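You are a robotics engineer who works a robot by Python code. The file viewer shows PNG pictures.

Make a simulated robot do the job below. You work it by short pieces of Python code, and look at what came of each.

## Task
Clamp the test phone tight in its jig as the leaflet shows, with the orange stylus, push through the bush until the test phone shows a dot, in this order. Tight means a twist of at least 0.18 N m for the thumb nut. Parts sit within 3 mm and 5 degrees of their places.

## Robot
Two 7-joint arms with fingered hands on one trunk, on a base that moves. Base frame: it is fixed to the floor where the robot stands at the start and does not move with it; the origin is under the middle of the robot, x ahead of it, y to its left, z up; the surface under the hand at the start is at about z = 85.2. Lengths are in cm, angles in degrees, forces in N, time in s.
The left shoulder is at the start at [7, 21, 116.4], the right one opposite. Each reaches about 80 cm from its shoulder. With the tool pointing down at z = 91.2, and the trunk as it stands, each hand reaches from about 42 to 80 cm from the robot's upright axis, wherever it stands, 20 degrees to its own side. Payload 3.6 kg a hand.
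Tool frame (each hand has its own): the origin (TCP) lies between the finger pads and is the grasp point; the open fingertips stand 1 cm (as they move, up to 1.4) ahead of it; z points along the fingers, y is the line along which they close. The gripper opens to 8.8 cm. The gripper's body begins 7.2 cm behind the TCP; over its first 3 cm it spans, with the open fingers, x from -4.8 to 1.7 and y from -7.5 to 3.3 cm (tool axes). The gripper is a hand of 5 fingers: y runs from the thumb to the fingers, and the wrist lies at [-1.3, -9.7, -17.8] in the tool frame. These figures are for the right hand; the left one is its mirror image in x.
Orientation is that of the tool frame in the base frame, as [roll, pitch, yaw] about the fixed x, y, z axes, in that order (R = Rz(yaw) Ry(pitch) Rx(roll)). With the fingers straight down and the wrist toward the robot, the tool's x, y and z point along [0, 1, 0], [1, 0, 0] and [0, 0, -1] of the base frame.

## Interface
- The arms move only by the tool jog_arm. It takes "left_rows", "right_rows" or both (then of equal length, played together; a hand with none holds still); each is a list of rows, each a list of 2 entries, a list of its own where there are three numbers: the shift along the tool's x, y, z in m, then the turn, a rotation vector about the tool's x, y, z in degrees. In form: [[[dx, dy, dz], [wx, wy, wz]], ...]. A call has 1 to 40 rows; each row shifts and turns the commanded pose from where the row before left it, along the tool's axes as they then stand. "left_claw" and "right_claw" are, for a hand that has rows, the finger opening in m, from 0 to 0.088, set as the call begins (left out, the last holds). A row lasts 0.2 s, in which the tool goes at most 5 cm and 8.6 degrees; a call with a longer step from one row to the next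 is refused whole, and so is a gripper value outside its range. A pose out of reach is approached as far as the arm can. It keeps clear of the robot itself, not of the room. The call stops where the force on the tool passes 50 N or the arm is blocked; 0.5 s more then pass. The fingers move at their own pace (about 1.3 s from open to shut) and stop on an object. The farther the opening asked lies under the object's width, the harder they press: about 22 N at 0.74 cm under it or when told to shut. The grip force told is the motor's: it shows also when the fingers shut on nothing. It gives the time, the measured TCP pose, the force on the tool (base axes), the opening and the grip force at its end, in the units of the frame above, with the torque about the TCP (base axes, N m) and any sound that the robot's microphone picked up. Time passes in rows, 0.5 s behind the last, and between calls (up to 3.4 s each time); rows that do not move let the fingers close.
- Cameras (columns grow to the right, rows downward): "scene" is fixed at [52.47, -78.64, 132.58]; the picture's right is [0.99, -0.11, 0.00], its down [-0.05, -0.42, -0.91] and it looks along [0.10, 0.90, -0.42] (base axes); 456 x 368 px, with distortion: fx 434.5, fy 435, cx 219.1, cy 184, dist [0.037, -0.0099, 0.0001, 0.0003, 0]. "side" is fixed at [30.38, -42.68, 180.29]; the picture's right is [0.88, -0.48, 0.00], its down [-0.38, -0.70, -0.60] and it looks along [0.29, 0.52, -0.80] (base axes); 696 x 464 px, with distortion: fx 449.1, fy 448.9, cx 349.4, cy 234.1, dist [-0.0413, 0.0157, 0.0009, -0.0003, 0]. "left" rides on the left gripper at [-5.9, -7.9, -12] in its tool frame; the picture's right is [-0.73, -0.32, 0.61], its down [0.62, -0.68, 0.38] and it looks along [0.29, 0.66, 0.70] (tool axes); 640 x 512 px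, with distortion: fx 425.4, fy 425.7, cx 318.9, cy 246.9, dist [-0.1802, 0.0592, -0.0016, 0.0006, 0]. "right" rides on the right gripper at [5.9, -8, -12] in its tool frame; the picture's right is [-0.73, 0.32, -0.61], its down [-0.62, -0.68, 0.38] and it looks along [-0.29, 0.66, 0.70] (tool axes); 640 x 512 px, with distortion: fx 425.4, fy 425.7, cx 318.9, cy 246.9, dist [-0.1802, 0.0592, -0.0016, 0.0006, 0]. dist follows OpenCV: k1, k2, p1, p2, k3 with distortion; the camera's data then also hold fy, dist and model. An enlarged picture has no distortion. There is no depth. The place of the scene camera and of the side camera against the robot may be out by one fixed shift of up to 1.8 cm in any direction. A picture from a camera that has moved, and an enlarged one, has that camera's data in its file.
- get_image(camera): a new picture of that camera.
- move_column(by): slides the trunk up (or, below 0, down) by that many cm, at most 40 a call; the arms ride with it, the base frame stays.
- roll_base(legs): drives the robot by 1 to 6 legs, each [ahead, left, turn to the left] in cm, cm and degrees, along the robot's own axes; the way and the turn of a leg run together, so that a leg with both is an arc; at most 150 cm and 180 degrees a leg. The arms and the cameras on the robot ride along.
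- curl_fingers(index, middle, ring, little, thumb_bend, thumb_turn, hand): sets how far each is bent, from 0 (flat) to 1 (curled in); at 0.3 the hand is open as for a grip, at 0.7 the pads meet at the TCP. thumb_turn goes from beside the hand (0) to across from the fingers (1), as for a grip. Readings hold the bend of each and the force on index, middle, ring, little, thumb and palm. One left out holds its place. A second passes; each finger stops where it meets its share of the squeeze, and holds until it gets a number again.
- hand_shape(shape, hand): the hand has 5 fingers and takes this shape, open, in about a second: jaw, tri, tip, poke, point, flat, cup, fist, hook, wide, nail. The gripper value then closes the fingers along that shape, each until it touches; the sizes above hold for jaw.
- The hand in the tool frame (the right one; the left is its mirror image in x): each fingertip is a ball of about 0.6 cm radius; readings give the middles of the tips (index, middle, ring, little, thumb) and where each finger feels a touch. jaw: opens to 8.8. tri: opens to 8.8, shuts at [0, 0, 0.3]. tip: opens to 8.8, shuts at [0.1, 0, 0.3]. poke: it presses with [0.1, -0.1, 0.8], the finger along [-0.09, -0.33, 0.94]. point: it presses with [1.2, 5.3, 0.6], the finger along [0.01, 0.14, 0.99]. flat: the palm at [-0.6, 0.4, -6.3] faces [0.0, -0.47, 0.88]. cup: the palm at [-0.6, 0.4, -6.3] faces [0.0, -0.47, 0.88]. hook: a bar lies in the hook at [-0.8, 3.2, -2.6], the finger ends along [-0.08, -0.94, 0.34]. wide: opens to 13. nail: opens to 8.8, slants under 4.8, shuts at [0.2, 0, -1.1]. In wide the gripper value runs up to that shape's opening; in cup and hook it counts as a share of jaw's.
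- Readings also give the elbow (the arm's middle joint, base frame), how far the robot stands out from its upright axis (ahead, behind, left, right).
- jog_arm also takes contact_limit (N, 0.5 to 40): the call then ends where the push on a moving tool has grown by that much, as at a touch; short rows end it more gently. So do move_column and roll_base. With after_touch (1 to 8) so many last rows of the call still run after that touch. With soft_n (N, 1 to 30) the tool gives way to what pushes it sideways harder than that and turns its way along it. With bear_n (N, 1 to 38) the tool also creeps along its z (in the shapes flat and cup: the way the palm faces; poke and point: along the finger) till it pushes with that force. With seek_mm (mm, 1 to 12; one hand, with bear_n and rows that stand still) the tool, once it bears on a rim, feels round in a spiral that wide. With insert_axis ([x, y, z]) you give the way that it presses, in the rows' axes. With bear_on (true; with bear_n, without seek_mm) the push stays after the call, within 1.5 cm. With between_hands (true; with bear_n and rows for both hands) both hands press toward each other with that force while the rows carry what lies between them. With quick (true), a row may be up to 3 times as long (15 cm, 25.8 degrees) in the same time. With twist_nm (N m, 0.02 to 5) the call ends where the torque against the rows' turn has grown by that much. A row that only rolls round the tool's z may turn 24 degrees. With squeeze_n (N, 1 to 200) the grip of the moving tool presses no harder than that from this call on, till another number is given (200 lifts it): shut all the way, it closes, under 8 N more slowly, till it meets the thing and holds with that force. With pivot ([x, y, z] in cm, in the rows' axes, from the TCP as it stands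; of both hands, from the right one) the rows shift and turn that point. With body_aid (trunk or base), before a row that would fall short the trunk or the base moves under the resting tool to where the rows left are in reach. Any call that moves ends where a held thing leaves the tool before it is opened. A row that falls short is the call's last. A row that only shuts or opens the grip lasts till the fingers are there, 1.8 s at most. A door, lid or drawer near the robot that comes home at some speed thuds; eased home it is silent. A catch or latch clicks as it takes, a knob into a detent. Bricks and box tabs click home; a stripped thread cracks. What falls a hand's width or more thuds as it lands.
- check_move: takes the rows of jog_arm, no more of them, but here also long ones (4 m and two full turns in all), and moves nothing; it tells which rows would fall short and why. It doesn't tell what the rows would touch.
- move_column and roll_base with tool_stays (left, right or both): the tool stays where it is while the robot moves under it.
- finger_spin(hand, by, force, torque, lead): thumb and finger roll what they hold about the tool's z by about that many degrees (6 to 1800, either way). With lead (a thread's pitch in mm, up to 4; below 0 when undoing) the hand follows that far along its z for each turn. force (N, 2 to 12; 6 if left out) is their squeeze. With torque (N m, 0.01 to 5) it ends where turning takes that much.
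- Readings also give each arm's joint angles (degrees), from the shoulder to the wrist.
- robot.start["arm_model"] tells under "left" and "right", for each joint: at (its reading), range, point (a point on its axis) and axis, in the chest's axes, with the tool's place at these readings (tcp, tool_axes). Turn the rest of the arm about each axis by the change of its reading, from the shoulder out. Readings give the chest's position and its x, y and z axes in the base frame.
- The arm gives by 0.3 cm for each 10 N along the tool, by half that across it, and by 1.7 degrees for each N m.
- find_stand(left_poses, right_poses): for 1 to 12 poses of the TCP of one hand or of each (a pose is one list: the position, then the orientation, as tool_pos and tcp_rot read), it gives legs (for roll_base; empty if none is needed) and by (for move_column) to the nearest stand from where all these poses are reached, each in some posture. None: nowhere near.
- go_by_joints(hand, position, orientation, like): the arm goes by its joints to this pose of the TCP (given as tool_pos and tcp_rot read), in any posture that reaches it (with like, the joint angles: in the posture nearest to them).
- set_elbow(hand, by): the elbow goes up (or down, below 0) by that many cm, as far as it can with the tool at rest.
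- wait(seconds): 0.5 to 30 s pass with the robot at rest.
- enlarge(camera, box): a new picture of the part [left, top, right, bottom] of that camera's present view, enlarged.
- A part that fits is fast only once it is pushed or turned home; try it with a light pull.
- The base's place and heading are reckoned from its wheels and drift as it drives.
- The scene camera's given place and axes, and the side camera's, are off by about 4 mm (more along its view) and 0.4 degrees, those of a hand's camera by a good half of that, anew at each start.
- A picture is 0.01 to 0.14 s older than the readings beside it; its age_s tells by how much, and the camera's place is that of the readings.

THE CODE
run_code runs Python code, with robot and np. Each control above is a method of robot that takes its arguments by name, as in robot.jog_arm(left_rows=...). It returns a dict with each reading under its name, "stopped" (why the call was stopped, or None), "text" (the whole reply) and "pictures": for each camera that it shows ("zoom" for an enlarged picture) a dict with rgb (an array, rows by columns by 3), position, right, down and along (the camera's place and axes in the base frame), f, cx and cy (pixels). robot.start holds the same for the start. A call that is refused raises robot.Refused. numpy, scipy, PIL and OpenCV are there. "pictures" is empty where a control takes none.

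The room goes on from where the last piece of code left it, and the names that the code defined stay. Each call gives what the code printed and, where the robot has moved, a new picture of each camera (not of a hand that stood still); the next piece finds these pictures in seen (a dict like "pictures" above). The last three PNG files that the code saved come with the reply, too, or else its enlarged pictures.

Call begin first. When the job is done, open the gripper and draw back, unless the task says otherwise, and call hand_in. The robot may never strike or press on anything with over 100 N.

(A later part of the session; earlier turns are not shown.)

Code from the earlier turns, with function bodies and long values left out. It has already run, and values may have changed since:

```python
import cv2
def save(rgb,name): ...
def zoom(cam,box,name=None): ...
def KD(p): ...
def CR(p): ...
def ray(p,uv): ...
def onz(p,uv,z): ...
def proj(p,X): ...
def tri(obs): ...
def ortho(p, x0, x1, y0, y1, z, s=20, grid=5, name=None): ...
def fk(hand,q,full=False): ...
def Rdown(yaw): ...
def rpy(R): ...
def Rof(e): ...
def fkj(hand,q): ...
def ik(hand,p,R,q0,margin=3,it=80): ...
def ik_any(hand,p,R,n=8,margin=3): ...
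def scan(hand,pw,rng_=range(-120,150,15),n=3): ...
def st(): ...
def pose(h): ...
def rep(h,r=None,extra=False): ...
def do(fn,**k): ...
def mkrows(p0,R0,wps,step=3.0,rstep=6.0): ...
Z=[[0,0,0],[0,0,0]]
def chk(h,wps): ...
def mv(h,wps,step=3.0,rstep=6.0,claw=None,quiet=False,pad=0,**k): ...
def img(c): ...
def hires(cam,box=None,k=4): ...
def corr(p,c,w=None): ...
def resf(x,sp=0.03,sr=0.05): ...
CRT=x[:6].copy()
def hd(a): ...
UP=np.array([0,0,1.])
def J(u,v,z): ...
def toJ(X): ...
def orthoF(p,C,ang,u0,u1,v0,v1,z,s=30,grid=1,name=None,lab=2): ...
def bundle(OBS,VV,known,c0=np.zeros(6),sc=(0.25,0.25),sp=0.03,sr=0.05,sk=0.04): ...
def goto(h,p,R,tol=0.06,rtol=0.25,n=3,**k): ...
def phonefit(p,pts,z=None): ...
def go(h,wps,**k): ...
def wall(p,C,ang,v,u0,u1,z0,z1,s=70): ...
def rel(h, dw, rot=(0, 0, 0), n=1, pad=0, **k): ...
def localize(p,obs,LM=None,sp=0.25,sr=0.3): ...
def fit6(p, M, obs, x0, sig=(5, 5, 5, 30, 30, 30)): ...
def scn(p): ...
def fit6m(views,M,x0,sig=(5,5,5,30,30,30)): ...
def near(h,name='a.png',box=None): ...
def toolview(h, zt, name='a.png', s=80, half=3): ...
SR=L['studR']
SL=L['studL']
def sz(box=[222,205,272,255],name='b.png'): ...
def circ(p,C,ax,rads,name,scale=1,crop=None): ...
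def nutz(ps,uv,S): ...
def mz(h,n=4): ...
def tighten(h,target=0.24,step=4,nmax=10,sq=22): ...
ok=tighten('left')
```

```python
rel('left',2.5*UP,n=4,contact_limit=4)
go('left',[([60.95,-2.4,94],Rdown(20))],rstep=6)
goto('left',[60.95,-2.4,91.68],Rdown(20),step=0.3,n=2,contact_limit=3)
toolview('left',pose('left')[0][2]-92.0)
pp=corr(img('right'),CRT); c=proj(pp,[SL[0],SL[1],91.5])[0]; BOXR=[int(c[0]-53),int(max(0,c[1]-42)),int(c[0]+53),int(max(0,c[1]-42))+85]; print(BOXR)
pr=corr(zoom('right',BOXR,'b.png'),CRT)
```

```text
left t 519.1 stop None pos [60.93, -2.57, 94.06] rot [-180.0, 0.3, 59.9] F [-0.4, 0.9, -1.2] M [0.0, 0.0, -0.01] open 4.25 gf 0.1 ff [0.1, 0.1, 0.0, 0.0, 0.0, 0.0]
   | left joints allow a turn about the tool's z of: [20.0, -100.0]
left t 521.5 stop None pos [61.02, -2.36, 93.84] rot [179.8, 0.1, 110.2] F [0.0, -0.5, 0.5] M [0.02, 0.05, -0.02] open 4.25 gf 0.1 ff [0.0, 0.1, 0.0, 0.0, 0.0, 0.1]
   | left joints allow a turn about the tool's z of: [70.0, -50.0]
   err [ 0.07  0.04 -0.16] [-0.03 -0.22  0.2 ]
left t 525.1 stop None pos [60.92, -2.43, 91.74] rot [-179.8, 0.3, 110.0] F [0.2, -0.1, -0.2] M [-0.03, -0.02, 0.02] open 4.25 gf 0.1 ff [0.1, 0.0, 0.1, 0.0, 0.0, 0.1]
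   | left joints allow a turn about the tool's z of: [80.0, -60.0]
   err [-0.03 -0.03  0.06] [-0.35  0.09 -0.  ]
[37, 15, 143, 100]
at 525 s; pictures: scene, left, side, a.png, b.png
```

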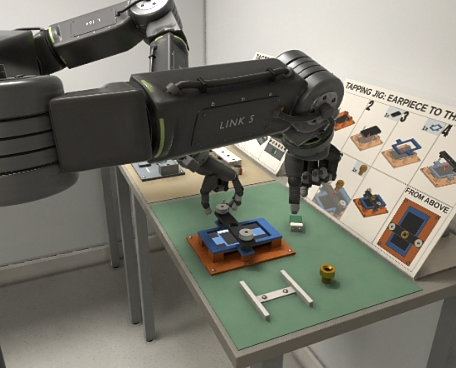

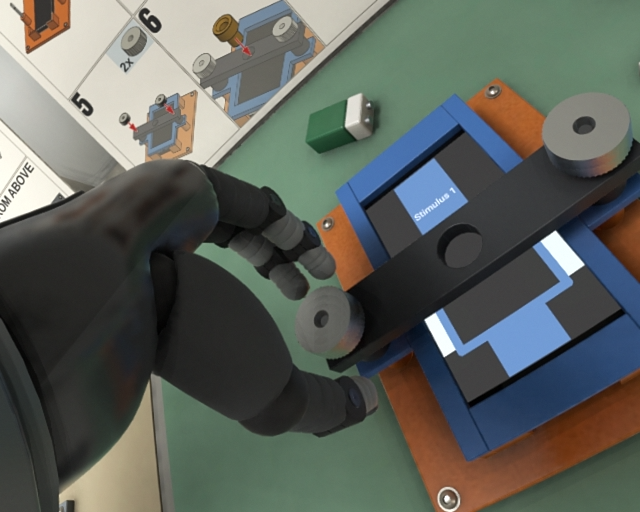

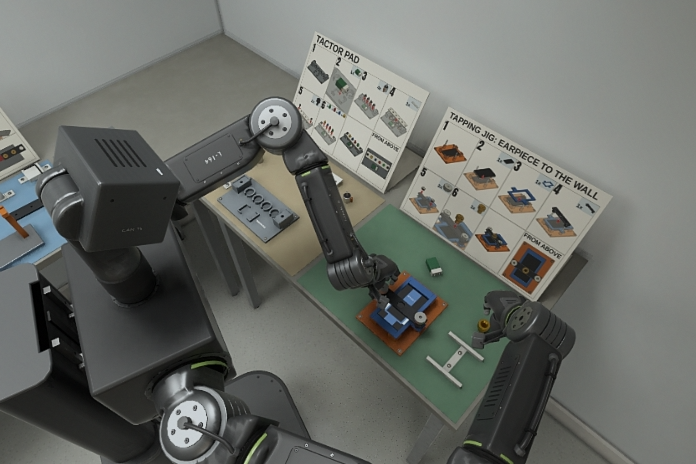

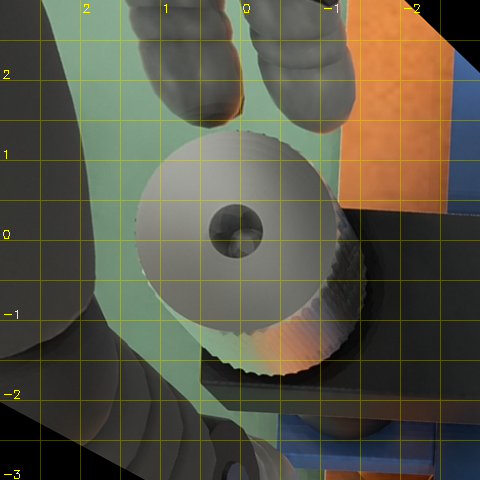

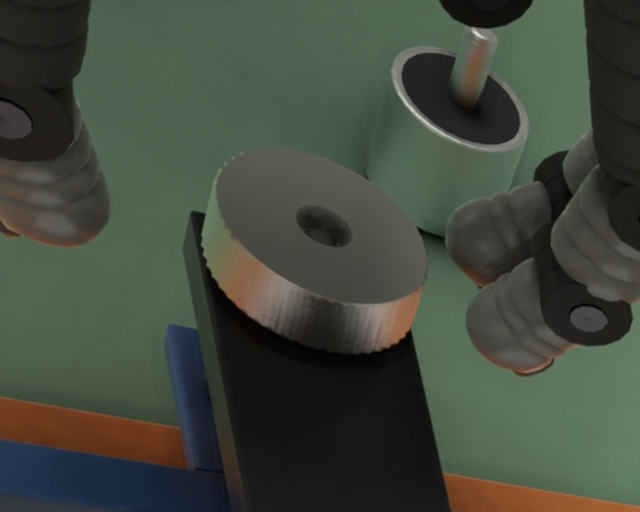

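```python
def strip(p,C,a0,a1,z0,z1,r=1.27,sa=8,szz=60):
    A=np.radians(np.arange(a0,a1,1/sa)); Zs=np.arange(z1,z0,-1/szz); Zz,AA=np.meshgrid(Zs,A,indexing='ij')
    X=np.stack([C[0]+r*np.cos(AA),C[1]+r*np.sin(AA),Zz],-1).reshape(-1,3)
    uv=proj(p,X).astype(np.float32); return cv2.remap(p['rgb'],uv[:,0].reshape(AA.shape),uv[:,1].reshape(AA.shape),cv2.INTER_CUBIC)
Cn=onz(pr,(324,226),92.0); print(Cn)
def tighten2(h,cam,box,cal,Cn,a0,a1,step=2,nmax=18,sq=24,stop=0.30):
    ims=[]; log=[]
    def grab(t):
        p=corr(zoom(cam,box),cal); s=strip(p,Cn,a0,a1,90.75,91.4); s=np.clip(s.astype(float)*1.8,0,255).astype(np.uint8); cv2.putText(s,t,(2,14),0,0.45,(255,0,0),1); ims.append(s)
    grab('open')
    r=do('jog_arm',**{h+'_rows':[Z],h+'_claw':0.0},squeeze_n=sq); r=do('jog_arm',**{h+'_rows':[Z]*3}); rep(h); grab('shut')
    F=np.array(r[h+'_mean force'])
    for i in range(nmax):
        P,R=pose(h); d=R.T@F*0.005; d[2]=0; d=np.clip(d,-0.03,0.03)/100
        r=do('jog_arm',**{h+'_rows':[[d.tolist(),[0,0,step]]]+[Z]*2}); m1=r[h+'_moment'][2]
        if 'heard' in r['text']: print([l for l in r['text'].split('\n') if 'heard' in l])
        F=np.array(r[h+'_mean force']); m=mz(h,2); r=st(); mm=(m1+2*m[2])/3
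        print(i,'yaw',r[h+'_tcp_rot'][2],'z',r[h+'_tool_pos'][2],'Mz %.3f'%mm,'F',F,'ff',r[h+'_finger forces'],'touch z',[None if t is None else t[2] for t in r.get(h+'_touch',[])])
        grab('%d %.2f'%(i,mm))
        if mm>=stop or r[h+'_finger forces'][4]<8: break
    r=do('jog_arm',**{h+'_rows':[Z],h+'_claw':0.042}); grab('open'); rep(h)
    save(np.vstack(ims),'a.png'); return ims
ims=tighten2('left','right',BOXR,CRT,Cn,-140,-30)
```

```text
[60.8 -2.2 92. ]
left t 527.7 stop None pos [60.82, -2.26, 91.54] rot [-179.8, 0.3, 110.0] F [-2.2, -2.2, -0.6] M [0.01, -0.04, -0.08] open 1.96 gf 21.4 ff [9.0, 8.6, 0.1, 0.0, 19.7, 0.0]
   | left joints allow a turn about the tool's z of: [80.0, -60.0]
0 yaw 108.0 z 91.54 Mz -0.003 F [-1.79 -0.95 -0.01] ff [9.2, 9.2, 0.0, 0.0, 19.7, 0.0] touch z [0.34, 0.28, None, None, 0.18]
1 yaw 106.0 z 91.55 Mz 0.063 F [-0.66 -0.38 -0.14] ff [9.9, 11.7, 0.0, 0.0, 20.0, 0.0] touch z [0.37, 0.35, None, None, 0.18]
2 yaw 104.3 z 91.64 Mz 0.117 F [-0.97 -0.17 -0.23] ff [9.7, 12.4, 0.0, 0.1, 20.4, 0.0] touch z [0.21, 0.33, None, None, 0.15]
3 yaw 102.5 z 91.64 Mz 0.193 F [-0.72  1.87  0.1 ] ff [9.1, 13.5, 0.0, 0.0, 19.9, 0.0] touch z [0.33, 0.33, None, None, 0.21]
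4 yaw 100.3 z 91.65 Mz 0.203 F [-0.7   2.45  0.27] ff [8.9, 14.0, 0.1, 0.0, 20.3, 0.0] touch z [0.28, 0.32, None, None, 0.17]
5 yaw 98.4 z 91.65 Mz 0.197 F [-1.17  2.88  0.25] ff [7.8, 14.0, 0.0, 0.1, 19.6, 0.0] touch z [0.37, 0.28, None, None, 0.13]
6 yaw 96.3 z 91.66 Mz 0.203 F [-1.05  1.6  -0.18] ff [9.0, 13.0, 0.1, 0.1, 19.7, 0.0] touch z [0.32, 0.29, None, None, 0.19]
7 yaw 94.4 z 91.66 Mz 0.173 F [-1.29  0.65  0.19] ff [10.3, 13.7, 0.0, 0.1, 20.2, 0.0] touch z [0.31, 0.4, None, None, 0.19]
8 yaw 92.4 z 91.69 Mz 0.200 F [-0.99 -0.16  0.16] ff [9.9, 14.1, 0.0, 0.1, 20.7, 0.0] touch z [0.24, 0.33, None, None, 0.21]
9 yaw 90.4 z 91.66 Mz 0.203 F [-1.11  0.25  0.16] ff [9.5, 13.7, 0.0, 0.1, 20.8, 0.0] touch z [0.36, 0.25, None, None, 0.26]
10 yaw 88.5 z 91.68 Mz 0.220 F [-0.24  1.44  0.04] ff [9.0, 14.6, 0.0, 0.1, 20.6, 0.0] touch z [0.34, 0.33, None, None, 0.23]
11 yaw 86.4 z 91.68 Mz 0.223 F [-0.46  2.39 -0.05] ff [8.8, 14.9, 0.0, 0.0, 21.0, 0.1] touch z [0.32, 0.27, None, None, 0.14]
12 yaw 84.5 z 91.68 Mz 0.237 F [-0.72  2.95  0.27] ff [8.8, 15.3, 0.0, 0.0, 21.1, 0.0] touch z [0.27, 0.35, None, None, 0.26]
13 yaw 82.4 z 91.68 Mz 0.230 F [-0.63  2.39 -0.09] ff [8.8, 15.1, 0.0, 0.0, 21.3, 0.0] touch z [0.27, 0.33, None, None, 0.25]
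14 yaw 80.6 z 91.68 Mz 0.260 F [-0.8   2.94  0.28] ff [8.8, 15.1, 0.0, 0.1, 21.3, 0.0] touch z [0.33, 0.24, None, None, 0.18]
15 yaw 78.4 z 91.69 Mz 0.220 F [ 1.36  2.48 -0.17] ff [10.4, 16.4, 0.0, 0.0, 20.2, 0.0] touch z [0.31, 0.33, None, None, 0.17]
16 yaw 76.3 z 91.68 Mz 0.073 F [ 7.37  4.   -0.1 ] ff [10.0, 11.3, 0.0, 0.0, 13.7, 0.1] touch z [0.24, 0.39, None, None, 0.04]
17 yaw 74.4 z 91.74 Mz 0.100 F [12.54  5.58  0.61] ff [9.6, 11.5, 0.1, 0.0, 14.2, 0.0] touch z [0.35, 0.4, None, None, 0.02]
left t 562.2 stop None pos [61.54, -2.02, 91.93] rot [179.7, -0.3, 74.4] F [0.0, 0.0, 0.2] M [0.01, 0.01, -0.02] open 4.31 gf 0.1 ff [0.0, 0.1, 0.1, 0.0, 0.0, 0.1]
   | left joints allow a turn about the tool's z of: [40.0, -90.0]
at 562 s; pictures: scene, left, side, a.png
```

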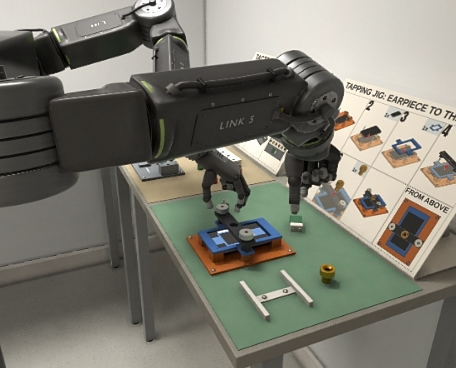

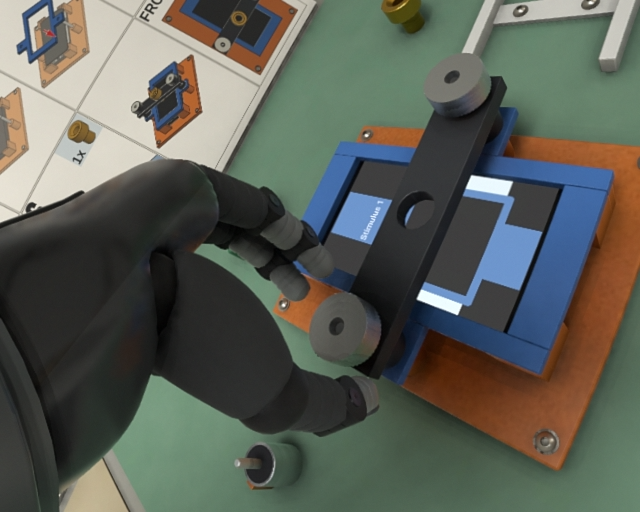

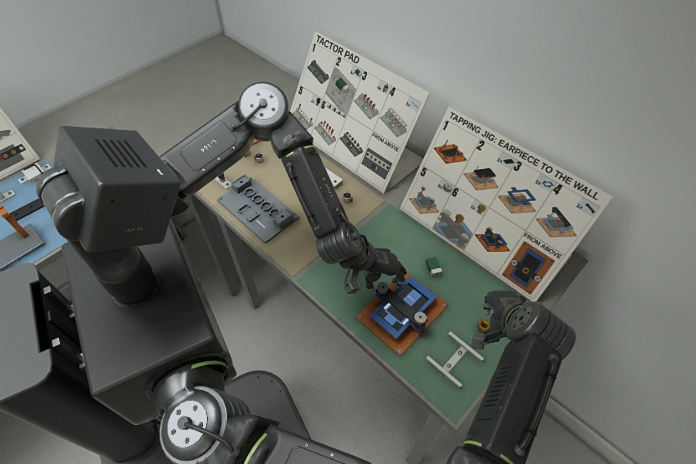

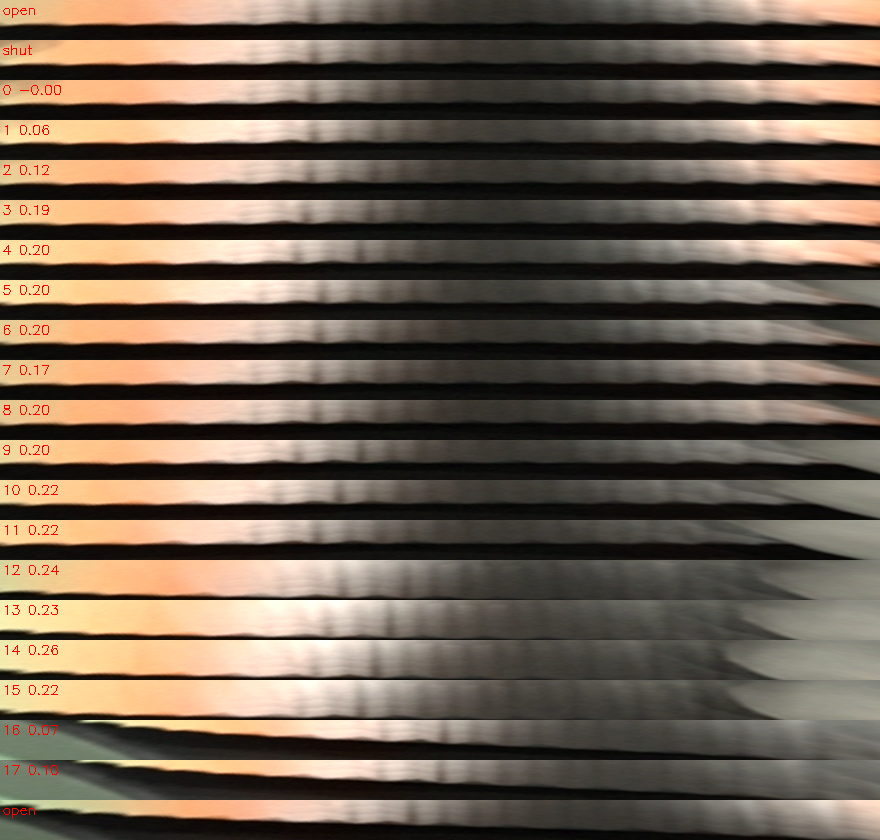

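```python
rel('left',5*UP,n=6,contact_limit=4)
go('left',[([61,8,103],Rdown(-25)),([59,27,107],Rdown(-20))])
r=do('hand_shape',shape='tri',hand='right'); r=do('jog_arm',right_rows=[Z],right_claw=0.042)
TY=42
go('right',[([64.4,-12.6,99],Rdown(TY))])
goto('right',[64.42,-12.58,91.62],Rdown(TY),step=0.5,n=2,contact_limit=3); rep('right',extra=True)
toolview('right',pose('right')[0][2]-91.97); ps=sz([212,200,288,261])
```

```text
left t 564.7 stop None pos [60.9, -2.22, 96.72] rot [180.0, 0.3, 74.0] F [-0.3, 0.6, -0.1] M [0.03, 0.02, -0.01] open 4.31 gf 0.0 ff [0.1, 0.0, 0.0, 0.0, 0.1, 0.0]
   | left joints allow a turn about the tool's z of: [40.0, -90.0]
left t 568.2 stop None pos [59.07, 27.25, 106.79] rot [-179.8, 0.0, 70.2] F [0.2, 0.1, 0.2] M [-0.02, 0.02, 0.02] open 4.31 gf 0.1 ff [0.1, 0.1, 0.0, 0.0, 0.0, 0.1]
   | left joints allow a turn about the tool's z of: [90.0, -80.0]
   err [ 0.07  0.25 -0.21] [0.07 0.19 0.2 ]
right t 572.3 stop None pos [64.35, -12.74, 99.0] rot [179.8, 0.2, 132.0] F [0.6, 0.9, 0.3] M [-0.04, 0.0, -0.02] open 4.13 gf 0.2 ff [0.0, 0.1, 0.0, 0.1, 0.1, 0.0]
   | right joints allow a turn about the tool's z of: [130.0, -90.0]
   err [-0.05 -0.14  0.  ] [-0.01 -0.28  0.  ]
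right t 576.9 stop None pos [64.37, -12.76, 91.56] rot [-180.0, 0.0, 131.8] F [-0.4, 0.3, -0.3] M [0.01, -0.02, -0.02] open 4.13 gf 0.0 ff [0.0, 0.0, 0.1, 0.0, 0.0, 0.0]
   | right joints allow a turn about the tool's z of: [140.0, -10.0]
   err [-0.05 -0.18 -0.06] [-0.   0.  -0.2]
right t 576.9 stop None pos [64.37, -12.76, 91.56] rot [-180.0, 0.0, 131.8] F [-0.4, 0.3, -0.3] M [0.01, -0.02, -0.02] open 4.13 gf 0.0 ff [0.0, 0.0, 0.1, 0.0, 0.0, 0.0]
   | right joints allow a turn about the tool's z of: [140.0, -10.0]
   q [102.3, 49.0, -119.4, 111.7, 69.8, -34.6, 32.4] elbow [41.73, -42.34, 119.96] tips [[0.67, 2.74, 0.28], [-0.73, 2.64, 0.39], [-2.05, -0.53, -4.63], [-3.08, -0.67, -5.2], [0.07, -2.76, 0.11]]
at 577 s; pictures: scene, right, left, side, a.png, b.png
```

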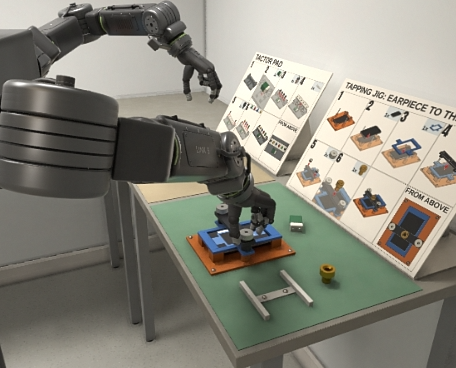

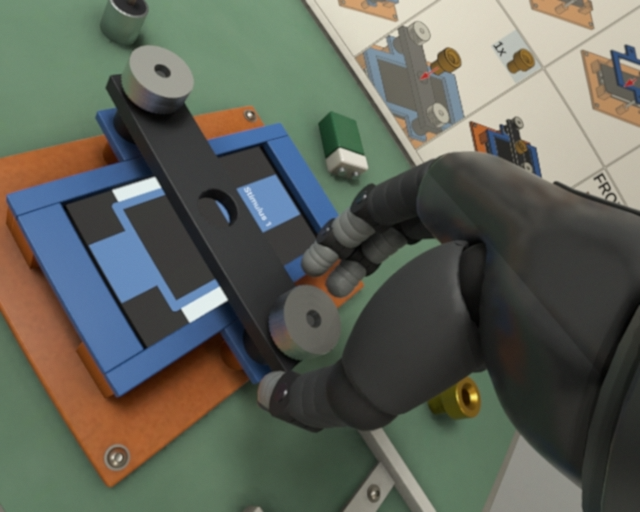

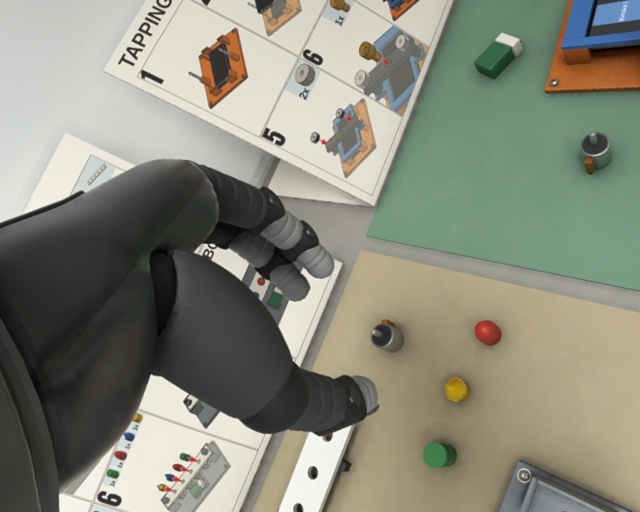

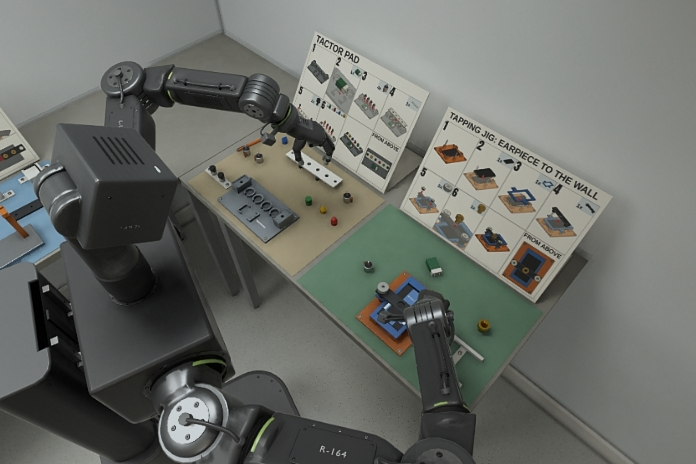

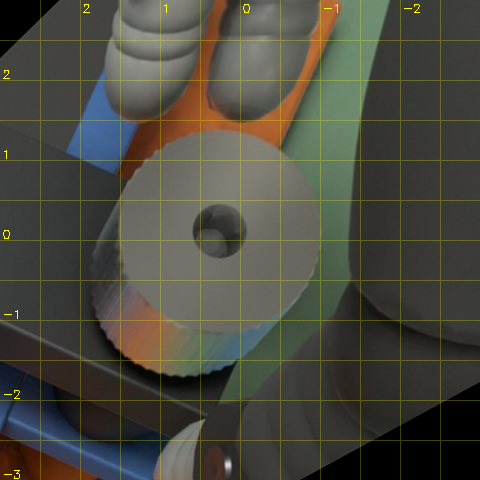

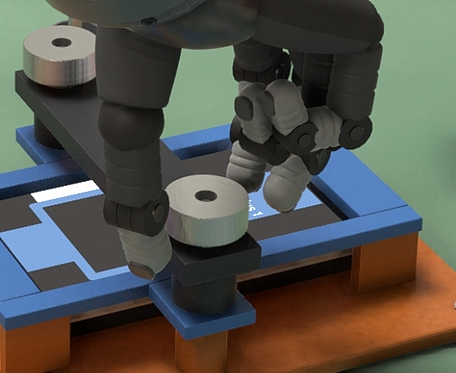

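```python
rel('right',0.22*hd(TY+90)+0.08*hd(TY),pad=1)
def tighten3(h,Cn,box,step=2.5,nmax=16,sq=24,stop=0.245,a0=-150,a1=-40):
    ims=[]
    def grab(t):
        p=scn(zoom('scene',box)); s=strip(p,Cn,a0,a1,90.8,91.6,szz=45); s=np.clip(s.astype(float)*1.4,0,255).astype(np.uint8); cv2.putText(s,t,(2,14),0,0.45,(255,0,0),1); ims.append(s)
    grab('open')
    r=do('jog_arm',**{h+'_rows':[Z],h+'_claw':0.0},squeeze_n=sq); r=do('jog_arm',**{h+'_rows':[Z]*3}); rep(h); grab('shut')
    F=np.array(r[h+'_mean force']); hi=0
    for i in range(nmax):
        P,R=pose(h); d=R.T@F*0.005; d[2]=0; d=np.clip(d,-0.03,0.03)/100
        r=do('jog_arm',**{h+'_rows':[[d.tolist(),[0,0,step]]]+[Z]*2}); m1=r[h+'_moment'][2]
        if 'heard' in r['text']: print([l for l in r['text'].split('\n') if 'heard' in l])
        F=np.array(r[h+'_mean force']); m=mz(h,2); r=st(); mm=(m1+2*m[2])/3
        print(i,'yaw',r[h+'_tcp_rot'][2],'z',r[h+'_tool_pos'][2],'Mz %.3f'%mm,'F',F,'ff',r[h+'_finger forces'],'touch z',[None if t is None else t[2] for t in r.get(h+'_touch',[])])
        grab('%d %.2f'%(i,mm))
        if mm>=stop: print('confirm',mz(h,4)); break
        if r[h+'_finger forces'][4]<15 or np.linalg.norm(F)>7: break
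    r=do('jog_arm',**{h+'_rows':[Z],h+'_claw':0.042}); grab('open'); rep(h)
    save(np.vstack(ims),'a.png'); return ims
ims=tighten3('right',SR,[212,200,288,261],nmax=18)
```

```text
right t 577.4 stop None pos [64.28, -12.52, 91.43] rot [-180.0, 0.0, 131.8] F [0.0, -0.1, -0.1] M [0.0, 0.0, 0.01] open 4.13 gf 0.0 ff [0.0, 0.0, 0.1, 0.1, 0.0, 0.0]
   | right joints allow a turn about the tool's z of: [140.0, -10.0]
right t 580.0 stop None pos [64.28, -12.51, 91.49] rot [179.9, 0.0, 131.8] F [0.0, -1.2, 0.6] M [0.01, 0.0, 0.02] open 1.49 gf 21.7 ff [11.7, 9.5, 0.0, 0.0, 20.0, 0.1]
   | right joints allow a turn about the tool's z of: [140.0, -10.0]
0 yaw 129.3 z 91.44 Mz 0.040 F [-0.58 -1.73 -0.21] ff [13.4, 13.6, 0.1, 0.0, 20.7, 0.0] touch z [0.39, 0.4, None, None, 0.18]
1 yaw 126.8 z 91.45 Mz 0.083 F [-0.8   1.9  -0.07] ff [12.1, 11.3, 0.0, 0.0, 20.1, 0.1] touch z [0.31, 0.39, None, None, 0.19]
2 yaw 124.5 z 91.59 Mz 0.070 F [ 2.35 -0.73 -0.15] ff [9.0, 11.8, 0.0, 0.1, 18.4, 0.0] touch z [0.36, 0.39, None, None, 0.21]
3 yaw 122.0 z 91.37 Mz 0.060 F [-0.91  3.73  0.36] ff [18.9, 30.4, 0.1, 0.0, 15.1, 0.0] touch z [0.43, 0.2, None, None, 0.18]
4 yaw 119.7 z 91.4 Mz 0.063 F [-0.34 14.8   0.46] ff [18.9, 30.6, 0.1, 0.0, 14.9, 0.1] touch z [0.42, 0.32, None, None, 0.28]
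right t 592.1 stop None pos [64.35, -11.87, 91.37] rot [179.6, -0.3, 119.8] F [-0.1, -1.1, 1.1] M [-0.02, 0.02, 0.03] open 4.31 gf 0.1 ff [0.1, 0.1, 0.0, 0.0, 0.0, 0.0]
   | right joints allow a turn about the tool's z of: [130.0, -20.0]
at 592 s; pictures: scene, right, side, a.png
```

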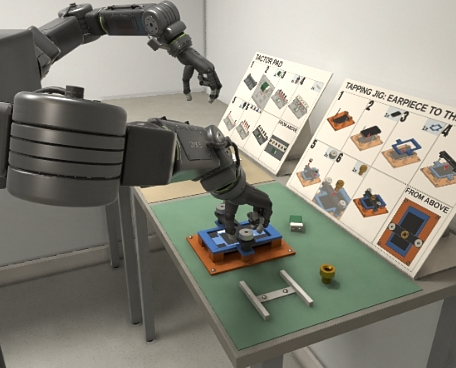

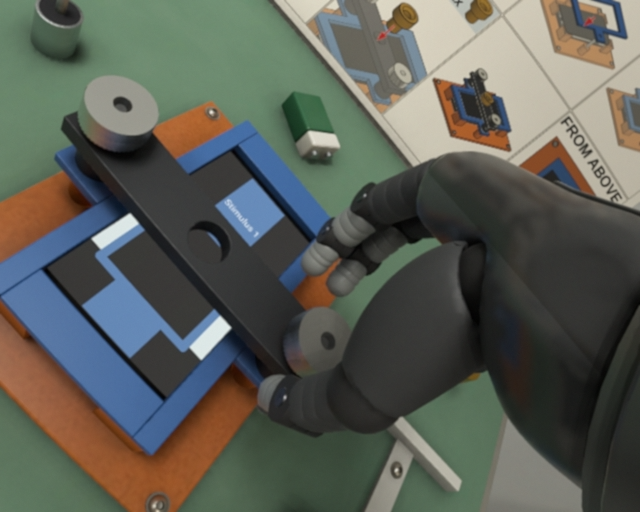

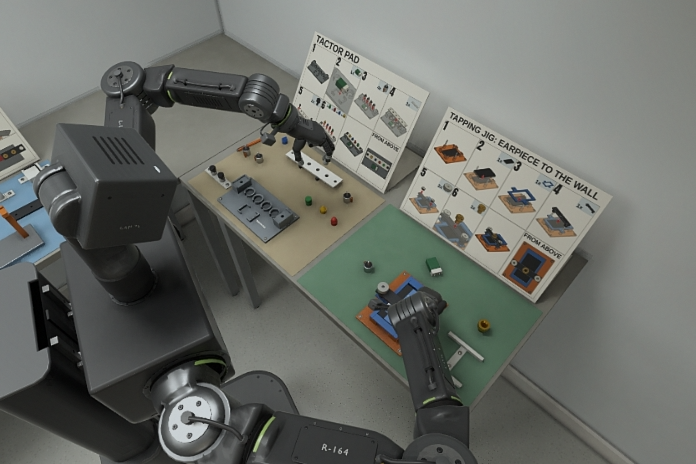

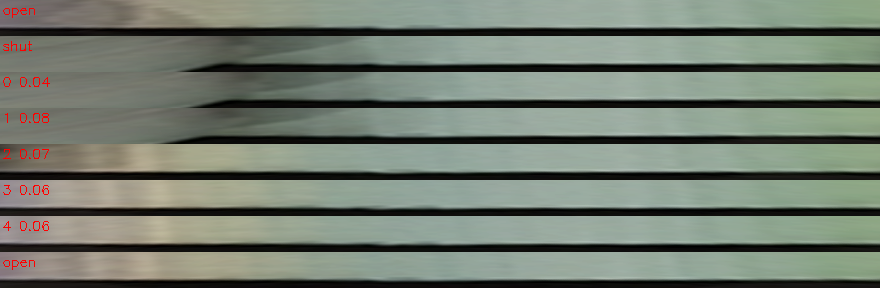

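```python
rel('right',2.5*UP,n=4,contact_limit=4)
r=do('hand_shape',shape='tip',hand='right'); r=do('jog_arm',right_rows=[Z],right_claw=0.04)
TY=55
go('right',[([64.38,-12.58,94],Rdown(TY))])
goto('right',[64.38,-12.58,91.68],Rdown(TY),step=0.5,n=2,contact_limit=3); rep('right',extra=True)
toolview('right',pose('right')[0][2]-91.97); ps=sz([212,200,288,261])
```

```text
right t 593.6 stop None pos [63.98, -12.4, 93.86] rot [-180.0, 0.1, 119.2] F [0.0, 0.6, -0.5] M [0.0, 0.02, 0.04] open 4.32 gf 0.0 ff [0.1, 0.1, 0.0, 0.1, 0.0, 0.0]
   | right joints allow a turn about the tool's z of: [130.0, -110.0]
right t 597.6 stop None pos [64.59, -12.61, 94.13] rot [180.0, 0.1, 145.3] F [-0.2, 1.4, -0.2] M [0.0, -0.01, -0.01] open 3.95 gf 0.0 ff [0.0, 0.1, 0.1, 0.0, 0.0, 0.0]
   | right joints allow a turn about the tool's z of: [150.0, -80.0]
   err [ 0.21 -0.03  0.13] [-0.06 -0.08  0.3 ]
right t 599.1 stop None pos [64.34, -12.55, 91.71] rot [-179.9, 0.0, 144.8] F [0.1, 0.4, -0.6] M [0.01, -0.01, -0.01] open 3.95 gf 0.2 ff [0.0, 0.1, 0.0, 0.0, 0.0, 0.0]
   | right joints allow a turn about the tool's z of: [0.0, -90.0]
   err [-0.04  0.03  0.03] [-0.08  0.06 -0.2 ]
right t 599.1 stop None pos [64.34, -12.55, 91.71] rot [-179.9, 0.0, 144.8] F [0.1, 0.4, -0.6] M [0.01, -0.01, -0.01] open 3.95 gf 0.2 ff [0.0, 0.1, 0.0, 0.0, 0.0, 0.0]
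   | right joints allow a turn about the tool's z of: [0.0, -90.0]
   q [100.6, 49.4, -116.5, 107.3, 89.4, -33.4, 2.7] elbow [42.01, -42.41, 119.48] tips [[-0.04, 2.56, 0.4], [-0.71, -0.34, -3.97], [-2.06, -0.48, -4.63], [-3.01, -0.74, -5.17], [-0.01, -2.64, 0.19]]
at 599 s; pictures: scene, right, side, a.png, b.png
```

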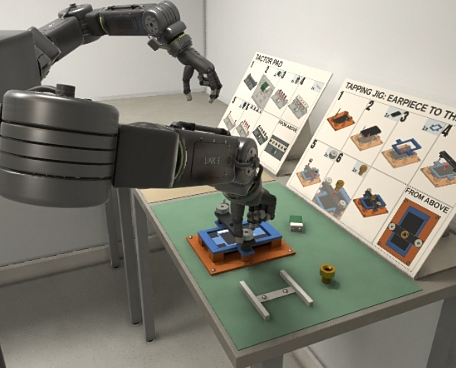

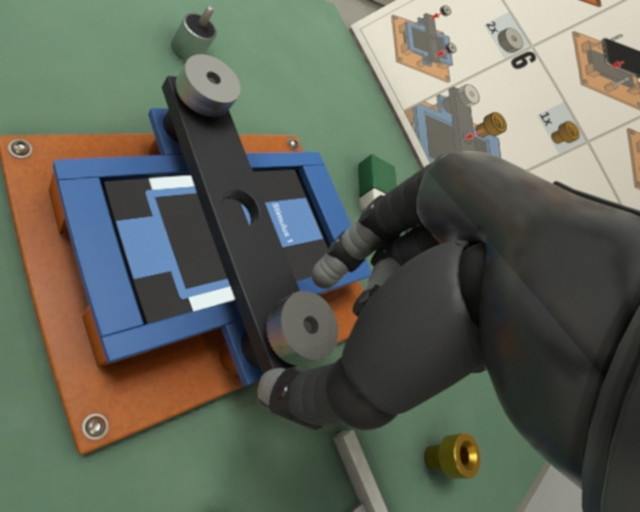

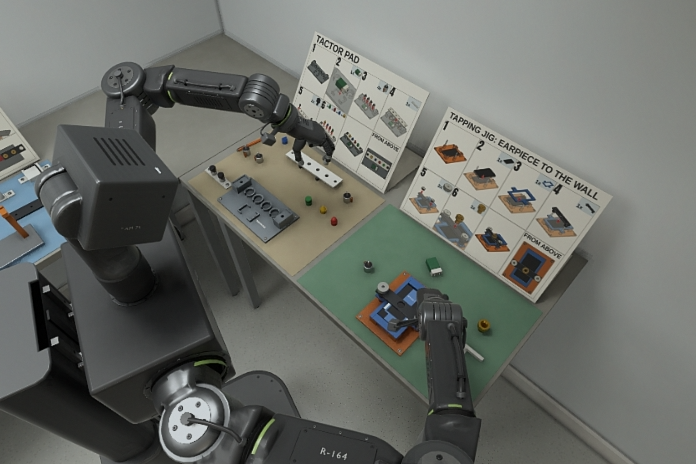

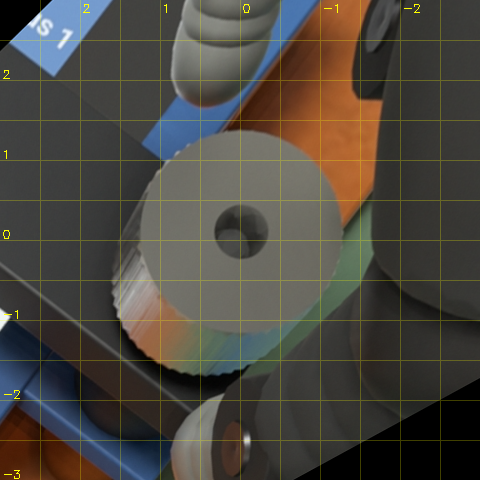

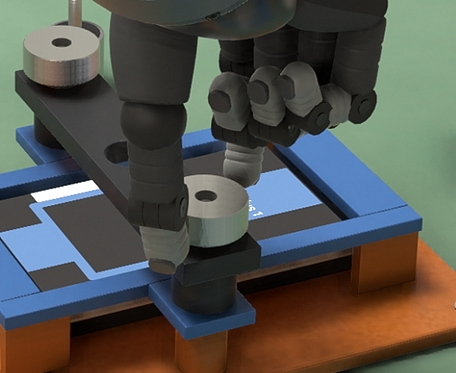

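```python
rel('right',-0.1*hd(TY+90),pad=1)
r=do('finger_spin',hand='right',by=200,lead=1.0,torque=0.21,force=12); rep('right',extra=True)
toolview('right',pose('right')[0][2]-91.97); ps=sz([212,200,288,261])
```

```text
right t 599.6 stop None pos [64.41, -12.6, 91.64] rot [-179.9, 0.0, 144.7] F [-0.4, -1.0, -0.5] M [-0.02, 0.03, -0.01] open 3.95 gf 0.1 ff [0.1, 0.0, 0.0, 0.0, 0.0, 0.0]
   | right joints allow a turn about the tool's z of: [0.0, -90.0]
right t 645.0 stop None pos [64.5, -13.27, 91.53] rot [-179.6, 0.1, -167.7] F [0.3, 2.0, -0.1] M [0.01, 0.03, 0.01] open 3.24 gf 0.0 ff [2.4, 0.0, 0.0, 0.1, 0.1, 0.0]
   | fingers rolled: 200.0
   | strokes: 7
   q [82.9, 43.4, -92.1, 85.2, 119.6, -66.2, -69.5] elbow [44.38, -39.9, 113.9] tips [[-0.02, 2.3, 0.34], [-0.74, -0.38, -4.12], [-2.15, -0.49, -4.79], [-3.11, -0.69, -5.28], [-0.14, -2.1, 0.16]]
at 645 s; pictures: scene, right, side, a.png, b.png
```

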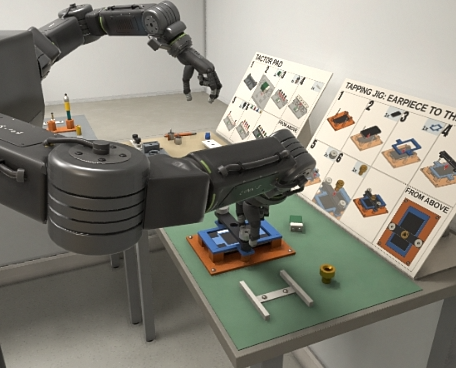

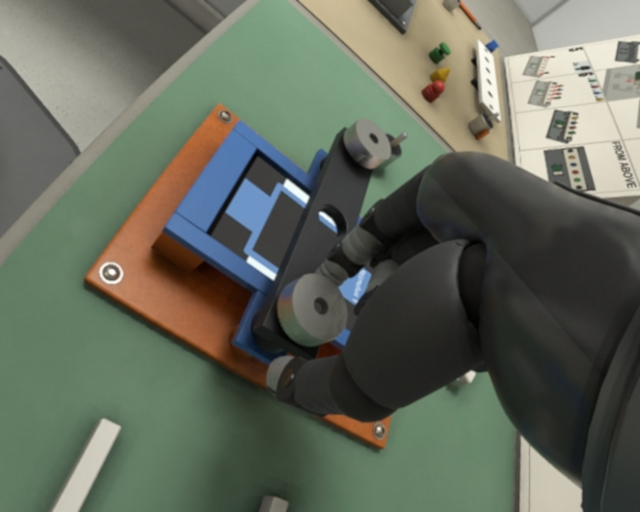

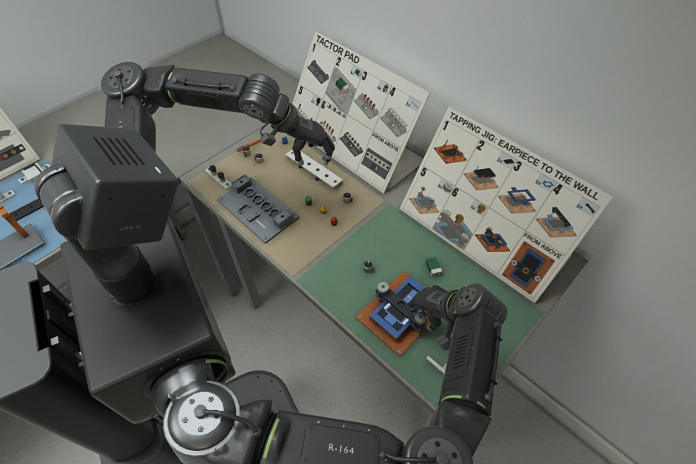

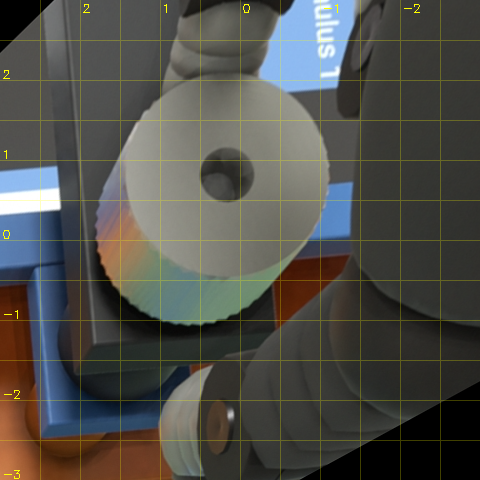

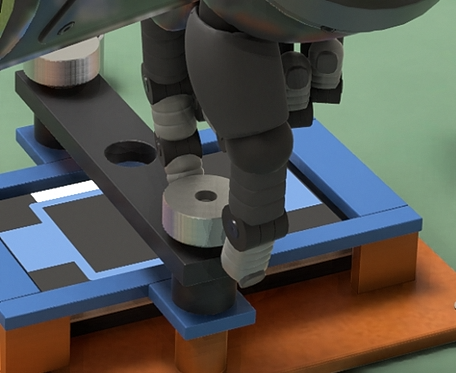

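```python
do('jog_arm',right_rows=[Z],right_claw=0.048)
rel('right',2.8*UP,n=4,contact_limit=4)
r=do('hand_shape',shape='tri',hand='right'); r=do('jog_arm',right_rows=[Z],right_claw=0.042)
TY=45
def nutcentre(h,ztop):
    q=toolview(h,pose(h)[0][2]-ztop,name=None); zt=pose(h)[0][2]-ztop
    im=orthoF(q,[0,0],0,-1.2,1.2,-1.2,1.2,-zt,s=80,grid=0); g=cv2.GaussianBlur(cv2.cvtColor(im,cv2.COLOR_RGB2GRAY).astype(np.float32),(0,0),1.5)
    yy,xx=np.mgrid[-36:37,-36:37]; rr=np.hypot(xx,yy); k=((rr>29)&(rr<35)).astype(np.float32); k/=k.sum(); k2=((rr>19)&(rr<25)).astype(np.float32); k-=k2/k2.sum()
    s=cv2.filter2D(g,-1,k)[36:-36,36:-36]; i,j=np.unravel_index(np.argmax(s),s.shape)
    return np.array([1.2-(j+36.5)/80,1.2-(i+36.5)/80])
def centre(h,ztop,want,tol=0.05,n=4):
    for i in range(n):
        c=nutcentre(h,ztop); P,R=pose(h); e=c-np.array(want); print('nut in tool',c,'pos',P)
        if np.abs(e).max()<tol or np.abs(e).max()>0.7: break
        if i<n-1: do('jog_arm',**{h+'_rows':[[[e[0]*0.007,e[1]*0.007,0],[0,0,0]],Z]})
go('right',[([64.38,-12.58,94],Rdown(TY))])
goto('right',[64.38,-12.58,91.62],Rdown(TY),step=0.5,n=1,contact_limit=3)
centre('right',91.97,(0.2,0.08))
toolview('right',pose('right')[0][2]-91.97); ps=sz([212,200,288,261])
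```

```text
right t 647.4 stop None pos [64.6, -13.38, 94.3] rot [-179.6, 0.2, -167.7] F [0.2, -0.2, -0.7] M [-0.02, 0.01, 0.0] open 4.73 gf 0.1 ff [0.1, 0.0, 0.1, 0.0, 0.1, 0.1]
   | right joints allow a turn about the tool's z of: [200.0, -40.0]
right t 652.5 stop None pos [64.19, -12.65, 94.0] rot [180.0, -0.2, 135.0] F [0.1, -0.5, -0.3] M [0.03, 0.01, -0.02] open 4.18 gf 0.1 ff [0.0, 0.0, 0.0, 0.0, 0.0, 0.0]
   | right joints allow a turn about the tool's z of: [140.0, -90.0]
   err [-0.19 -0.07  0.  ] [ 0.14  0.14 -0.  ]
right t 654.7 stop None pos [64.36, -12.64, 91.52] rot [-179.8, 0.4, 135.2] F [-0.7, 0.3, -0.9] M [0.0, -0.01, -0.02] open 4.18 gf 0.1 ff [0.0, 0.0, 0.0, 0.0, 0.1, 0.0]
   | right joints allow a turn about the tool's z of: [140.0, -100.0]
   err [-0.02 -0.06 -0.1 ] [-0.42 -0.14  0.2 ]
nut in tool [0.17 0.11] pos [ 64.36 -12.64  91.52]
at 655 s; pictures: scene, right, side, a.png, b.png
```

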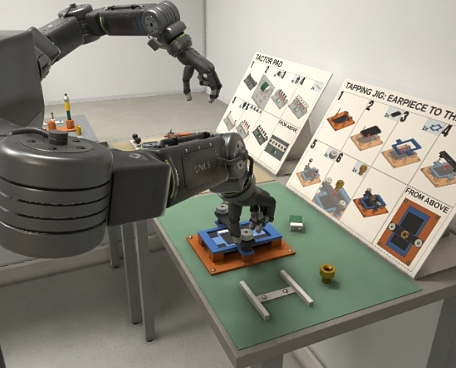

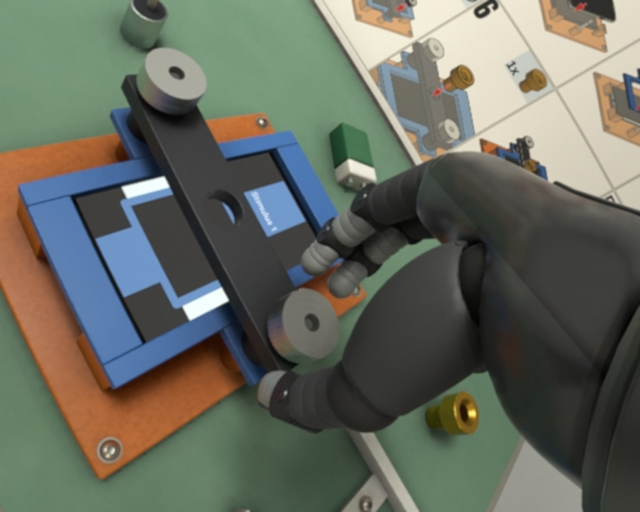

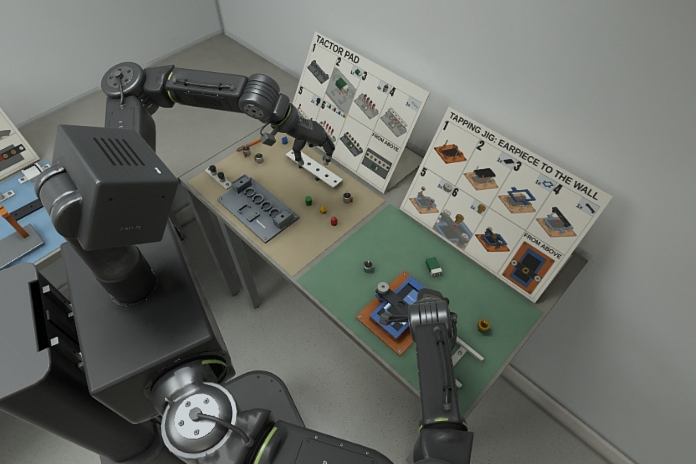

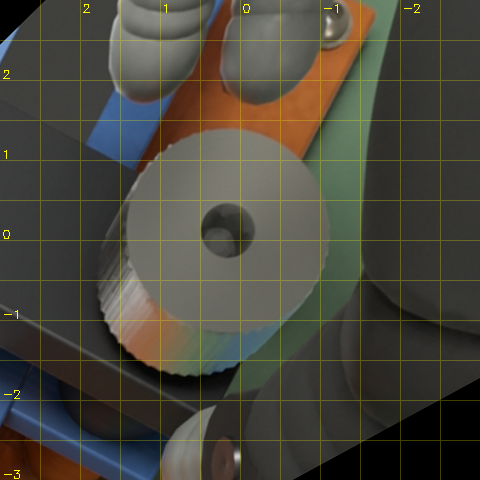

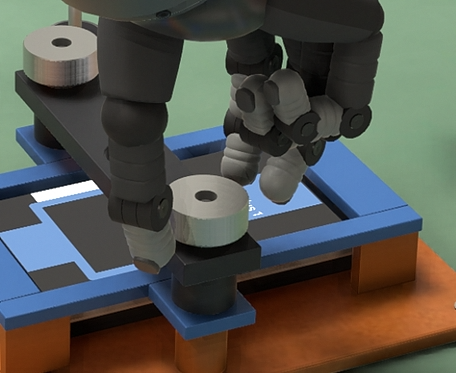

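```python
def tighten4(h,ztop,want,step=2.5,nmax=16,sq=24,stop=0.245):
    r=do('jog_arm',**{h+'_rows':[Z],h+'_claw':0.0},squeeze_n=sq); r=do('jog_arm',**{h+'_rows':[Z]*3}); rep(h); best=0
    for i in range(nmax):
        c=nutcentre(h,ztop); e=c-np.array(want)
        if np.abs(e).max()>0.45: print('off',c); break
        d=np.clip(e*0.3,-0.04,0.04)/100
        r=do('jog_arm',**{h+'_rows':[[[d[0],d[1],0],[0,0,step]]]+[Z]*2}); m1=r[h+'_moment'][2]
        if 'heard' in r['text']: print([l for l in r['text'].split('\n') if 'heard' in l])
        F=np.array(r[h+'_mean force']); m=mz(h,2); r=st(); mm=(m1+2*m[2])/3; best=max(best,mm); P,R=pose(h)
        print(i,'c',c,'yaw',r[h+'_tcp_rot'][2],'z',P[2],'Mz %.3f'%mm,'Ftool',R.T@F,'ff',r[h+'_finger forces'],'touch z',[None if t is None else t[2] for t in r.get(h+'_touch',[])])
        if mm>=stop: print('confirm',mz(h,4)); break
        if r[h+'_finger forces'][4]<15 or np.linalg.norm(F)>8: break
    near(h); r=do('jog_arm',**{h+'_rows':[Z],h+'_claw':0.042}); rep(h); return best
rel('right',0.1*UP,pad=1)
print(tighten4('right',91.97,(0.17,0.08),nmax=18))
```

```text
right t 655.3 stop None pos [64.36, -12.5, 91.78] rot [-179.8, 0.3, 135.2] F [0.6, -0.1, -0.2] M [-0.03, 0.02, -0.03] open 4.18 gf 0.0 ff [0.1, 0.0, 0.0, 0.0, 0.0, 0.1]
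   | right joints allow a turn about the tool's z of: [140.0, -100.0]
right t 657.9 stop None pos [64.34, -12.47, 91.78] rot [-179.9, 0.4, 135.2] F [-0.8, -0.1, -0.7] M [-0.01, -0.01, -0.01] open 1.5 gf 21.6 ff [11.2, 9.4, 0.0, 0.1, 19.8, 0.0]
   | right joints allow a turn about the tool's z of: [140.0, -100.0]
0 c [ 0.08 -0.09] yaw 132.9 z 91.75 Mz 0.110 Ftool [ 2.22  0.68 -0.09] ff [14.0, 9.2, 0.0, 0.0, 20.0, 0.0] touch z [0.45, 0.26, None, None, 0.22]
1 c [-0.02 -0.02] yaw 130.2 z 91.8 Mz 0.150 Ftool [1.19 2.28 0.2 ] ff [14.2, 8.8, 0.1, 0.0, 20.0, 0.0] touch z [0.37, 0.27, None, None, 0.26]
2 c [ 0.17 -0.01] yaw 127.8 z 91.79 Mz 0.123 Ftool [ 1.23  3.8  -0.43] ff [14.8, 8.4, 0.1, 0.1, 18.9, 0.1] touch z [0.42, 0.34, None, None, 0.21]
3 c [0.13 0.04] yaw 125.4 z 91.8 Mz 0.147 Ftool [ 1.86  3.99 -0.03] ff [15.1, 9.3, 0.1, 0.0, 19.3, 0.1] touch z [0.41, 0.5, None, None, 0.2]
4 c [ 0.11 -0.01] yaw 122.7 z 91.8 Mz 0.147 Ftool [ 1.27  4.58 -0.2 ] ff [14.1, 10.2, 0.0, 0.0, 19.5, 0.1] touch z [0.33, 0.41, None, None, 0.18]
5 c [ 0.12 -0.04] yaw 120.1 z 91.77 Mz 0.087 Ftool [5.33 2.01 0.07] ff [11.5, 10.2, 0.0, 0.0, 19.3, 0.0] touch z [0.42, 0.36, None, None, 0.23]
6 c [0.14 0.01] yaw 117.7 z 91.77 Mz 0.000 Ftool [4.89 2.84 0.64] ff [11.7, 10.6, 0.0, 0.0, 19.2, 0.0] touch z [0.27, 0.55, None, None, 0.15]
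7 c [-0.02 -0.13] yaw 115.3 z 91.78 Mz 0.047 Ftool [ 5.71  3.48 -0.12] ff [12.8, 8.8, 0.0, 0.0, 18.2, 0.0] touch z [0.34, 0.39, None, None, 0.21]
8 c [0.07 0.13] yaw 113.0 z 91.77 Mz 0.067 Ftool [5.84 0.93 0.37] ff [14.0, 10.9, 0.0, 0.0, 19.9, 0.0] touch z [0.32, 0.44, None, None, 0.23]
9 c [0.09 0.13] yaw 110.1 z 91.78 Mz 0.053 Ftool [ 7.4   0.59 -0.23] ff [12.9, 8.9, 0.0, 0.0, 19.0, 0.1] touch z [0.31, 0.29, None, None, 0.16]
10 c [0.41 0.22] yaw 107.8 z 91.85 Mz 0.157 Ftool [ 4.21  2.23 -0.3 ] ff [17.5, 9.9, 0.0, 0.0, 20.2, 0.0] touch z [0.34, 0.35, None, None, 0.28]
11 c [ 0.41 -0.24] yaw 105.2 z 91.89 Mz 0.010 Ftool [3.1  4.16 0.  ] ff [10.5, 10.7, 0.1, 0.0, 17.7, 0.1] touch z [0.29, 0.38, None, None, 0.2]
12 c [ 0.38 -0.16] yaw 103.0 z 91.91 Mz 0.103 Ftool [2.54 2.85 0.28] ff [12.9, 10.4, 0.0, 0.1, 19.3, 0.0] touch z [0.33, 0.24, None, None, 0.2]
13 c [ 0.39 -0.24] yaw 99.9 z 91.79 Mz 0.093 Ftool [-0.01  2.33 -0.06] ff [18.3, 11.9, 0.1, 0.1, 19.0, 0.1] touch z [0.38, 0.53, None, None, 0.18]
14 c [0.61 0.01] yaw 97.2 z 91.8 Mz 0.017 Ftool [-7.05  2.19 -0.39] ff [17.4, 7.8, 0.0, 0.0, 18.1, 0.0] touch z [0.27, 0.46, None, None, 0.16]
15 c [0.58 0.14] yaw 94.8 z 91.79 Mz -0.070 Ftool [-7.28  3.44  0.23] ff [16.5, 8.2, 0.1, 0.0, 16.9, 0.1] touch z [0.33, 0.55, None, None, 0.21]
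right t 689.4 stop None pos [64.5, -13.07, 91.82] rot [179.7, 0.3, 94.6] F [-0.3, 0.5, -0.7] M [-0.02, 0.0, -0.03] open 4.16 gf 0.2 ff [0.0, 0.1, 0.0, 0.1, 0.0, 0.0]
   | right joints allow a turn about the tool's z of: [100.0, -140.0]
0.1566666666666667
at 689 s; pictures: scene, right, side, a.png
```

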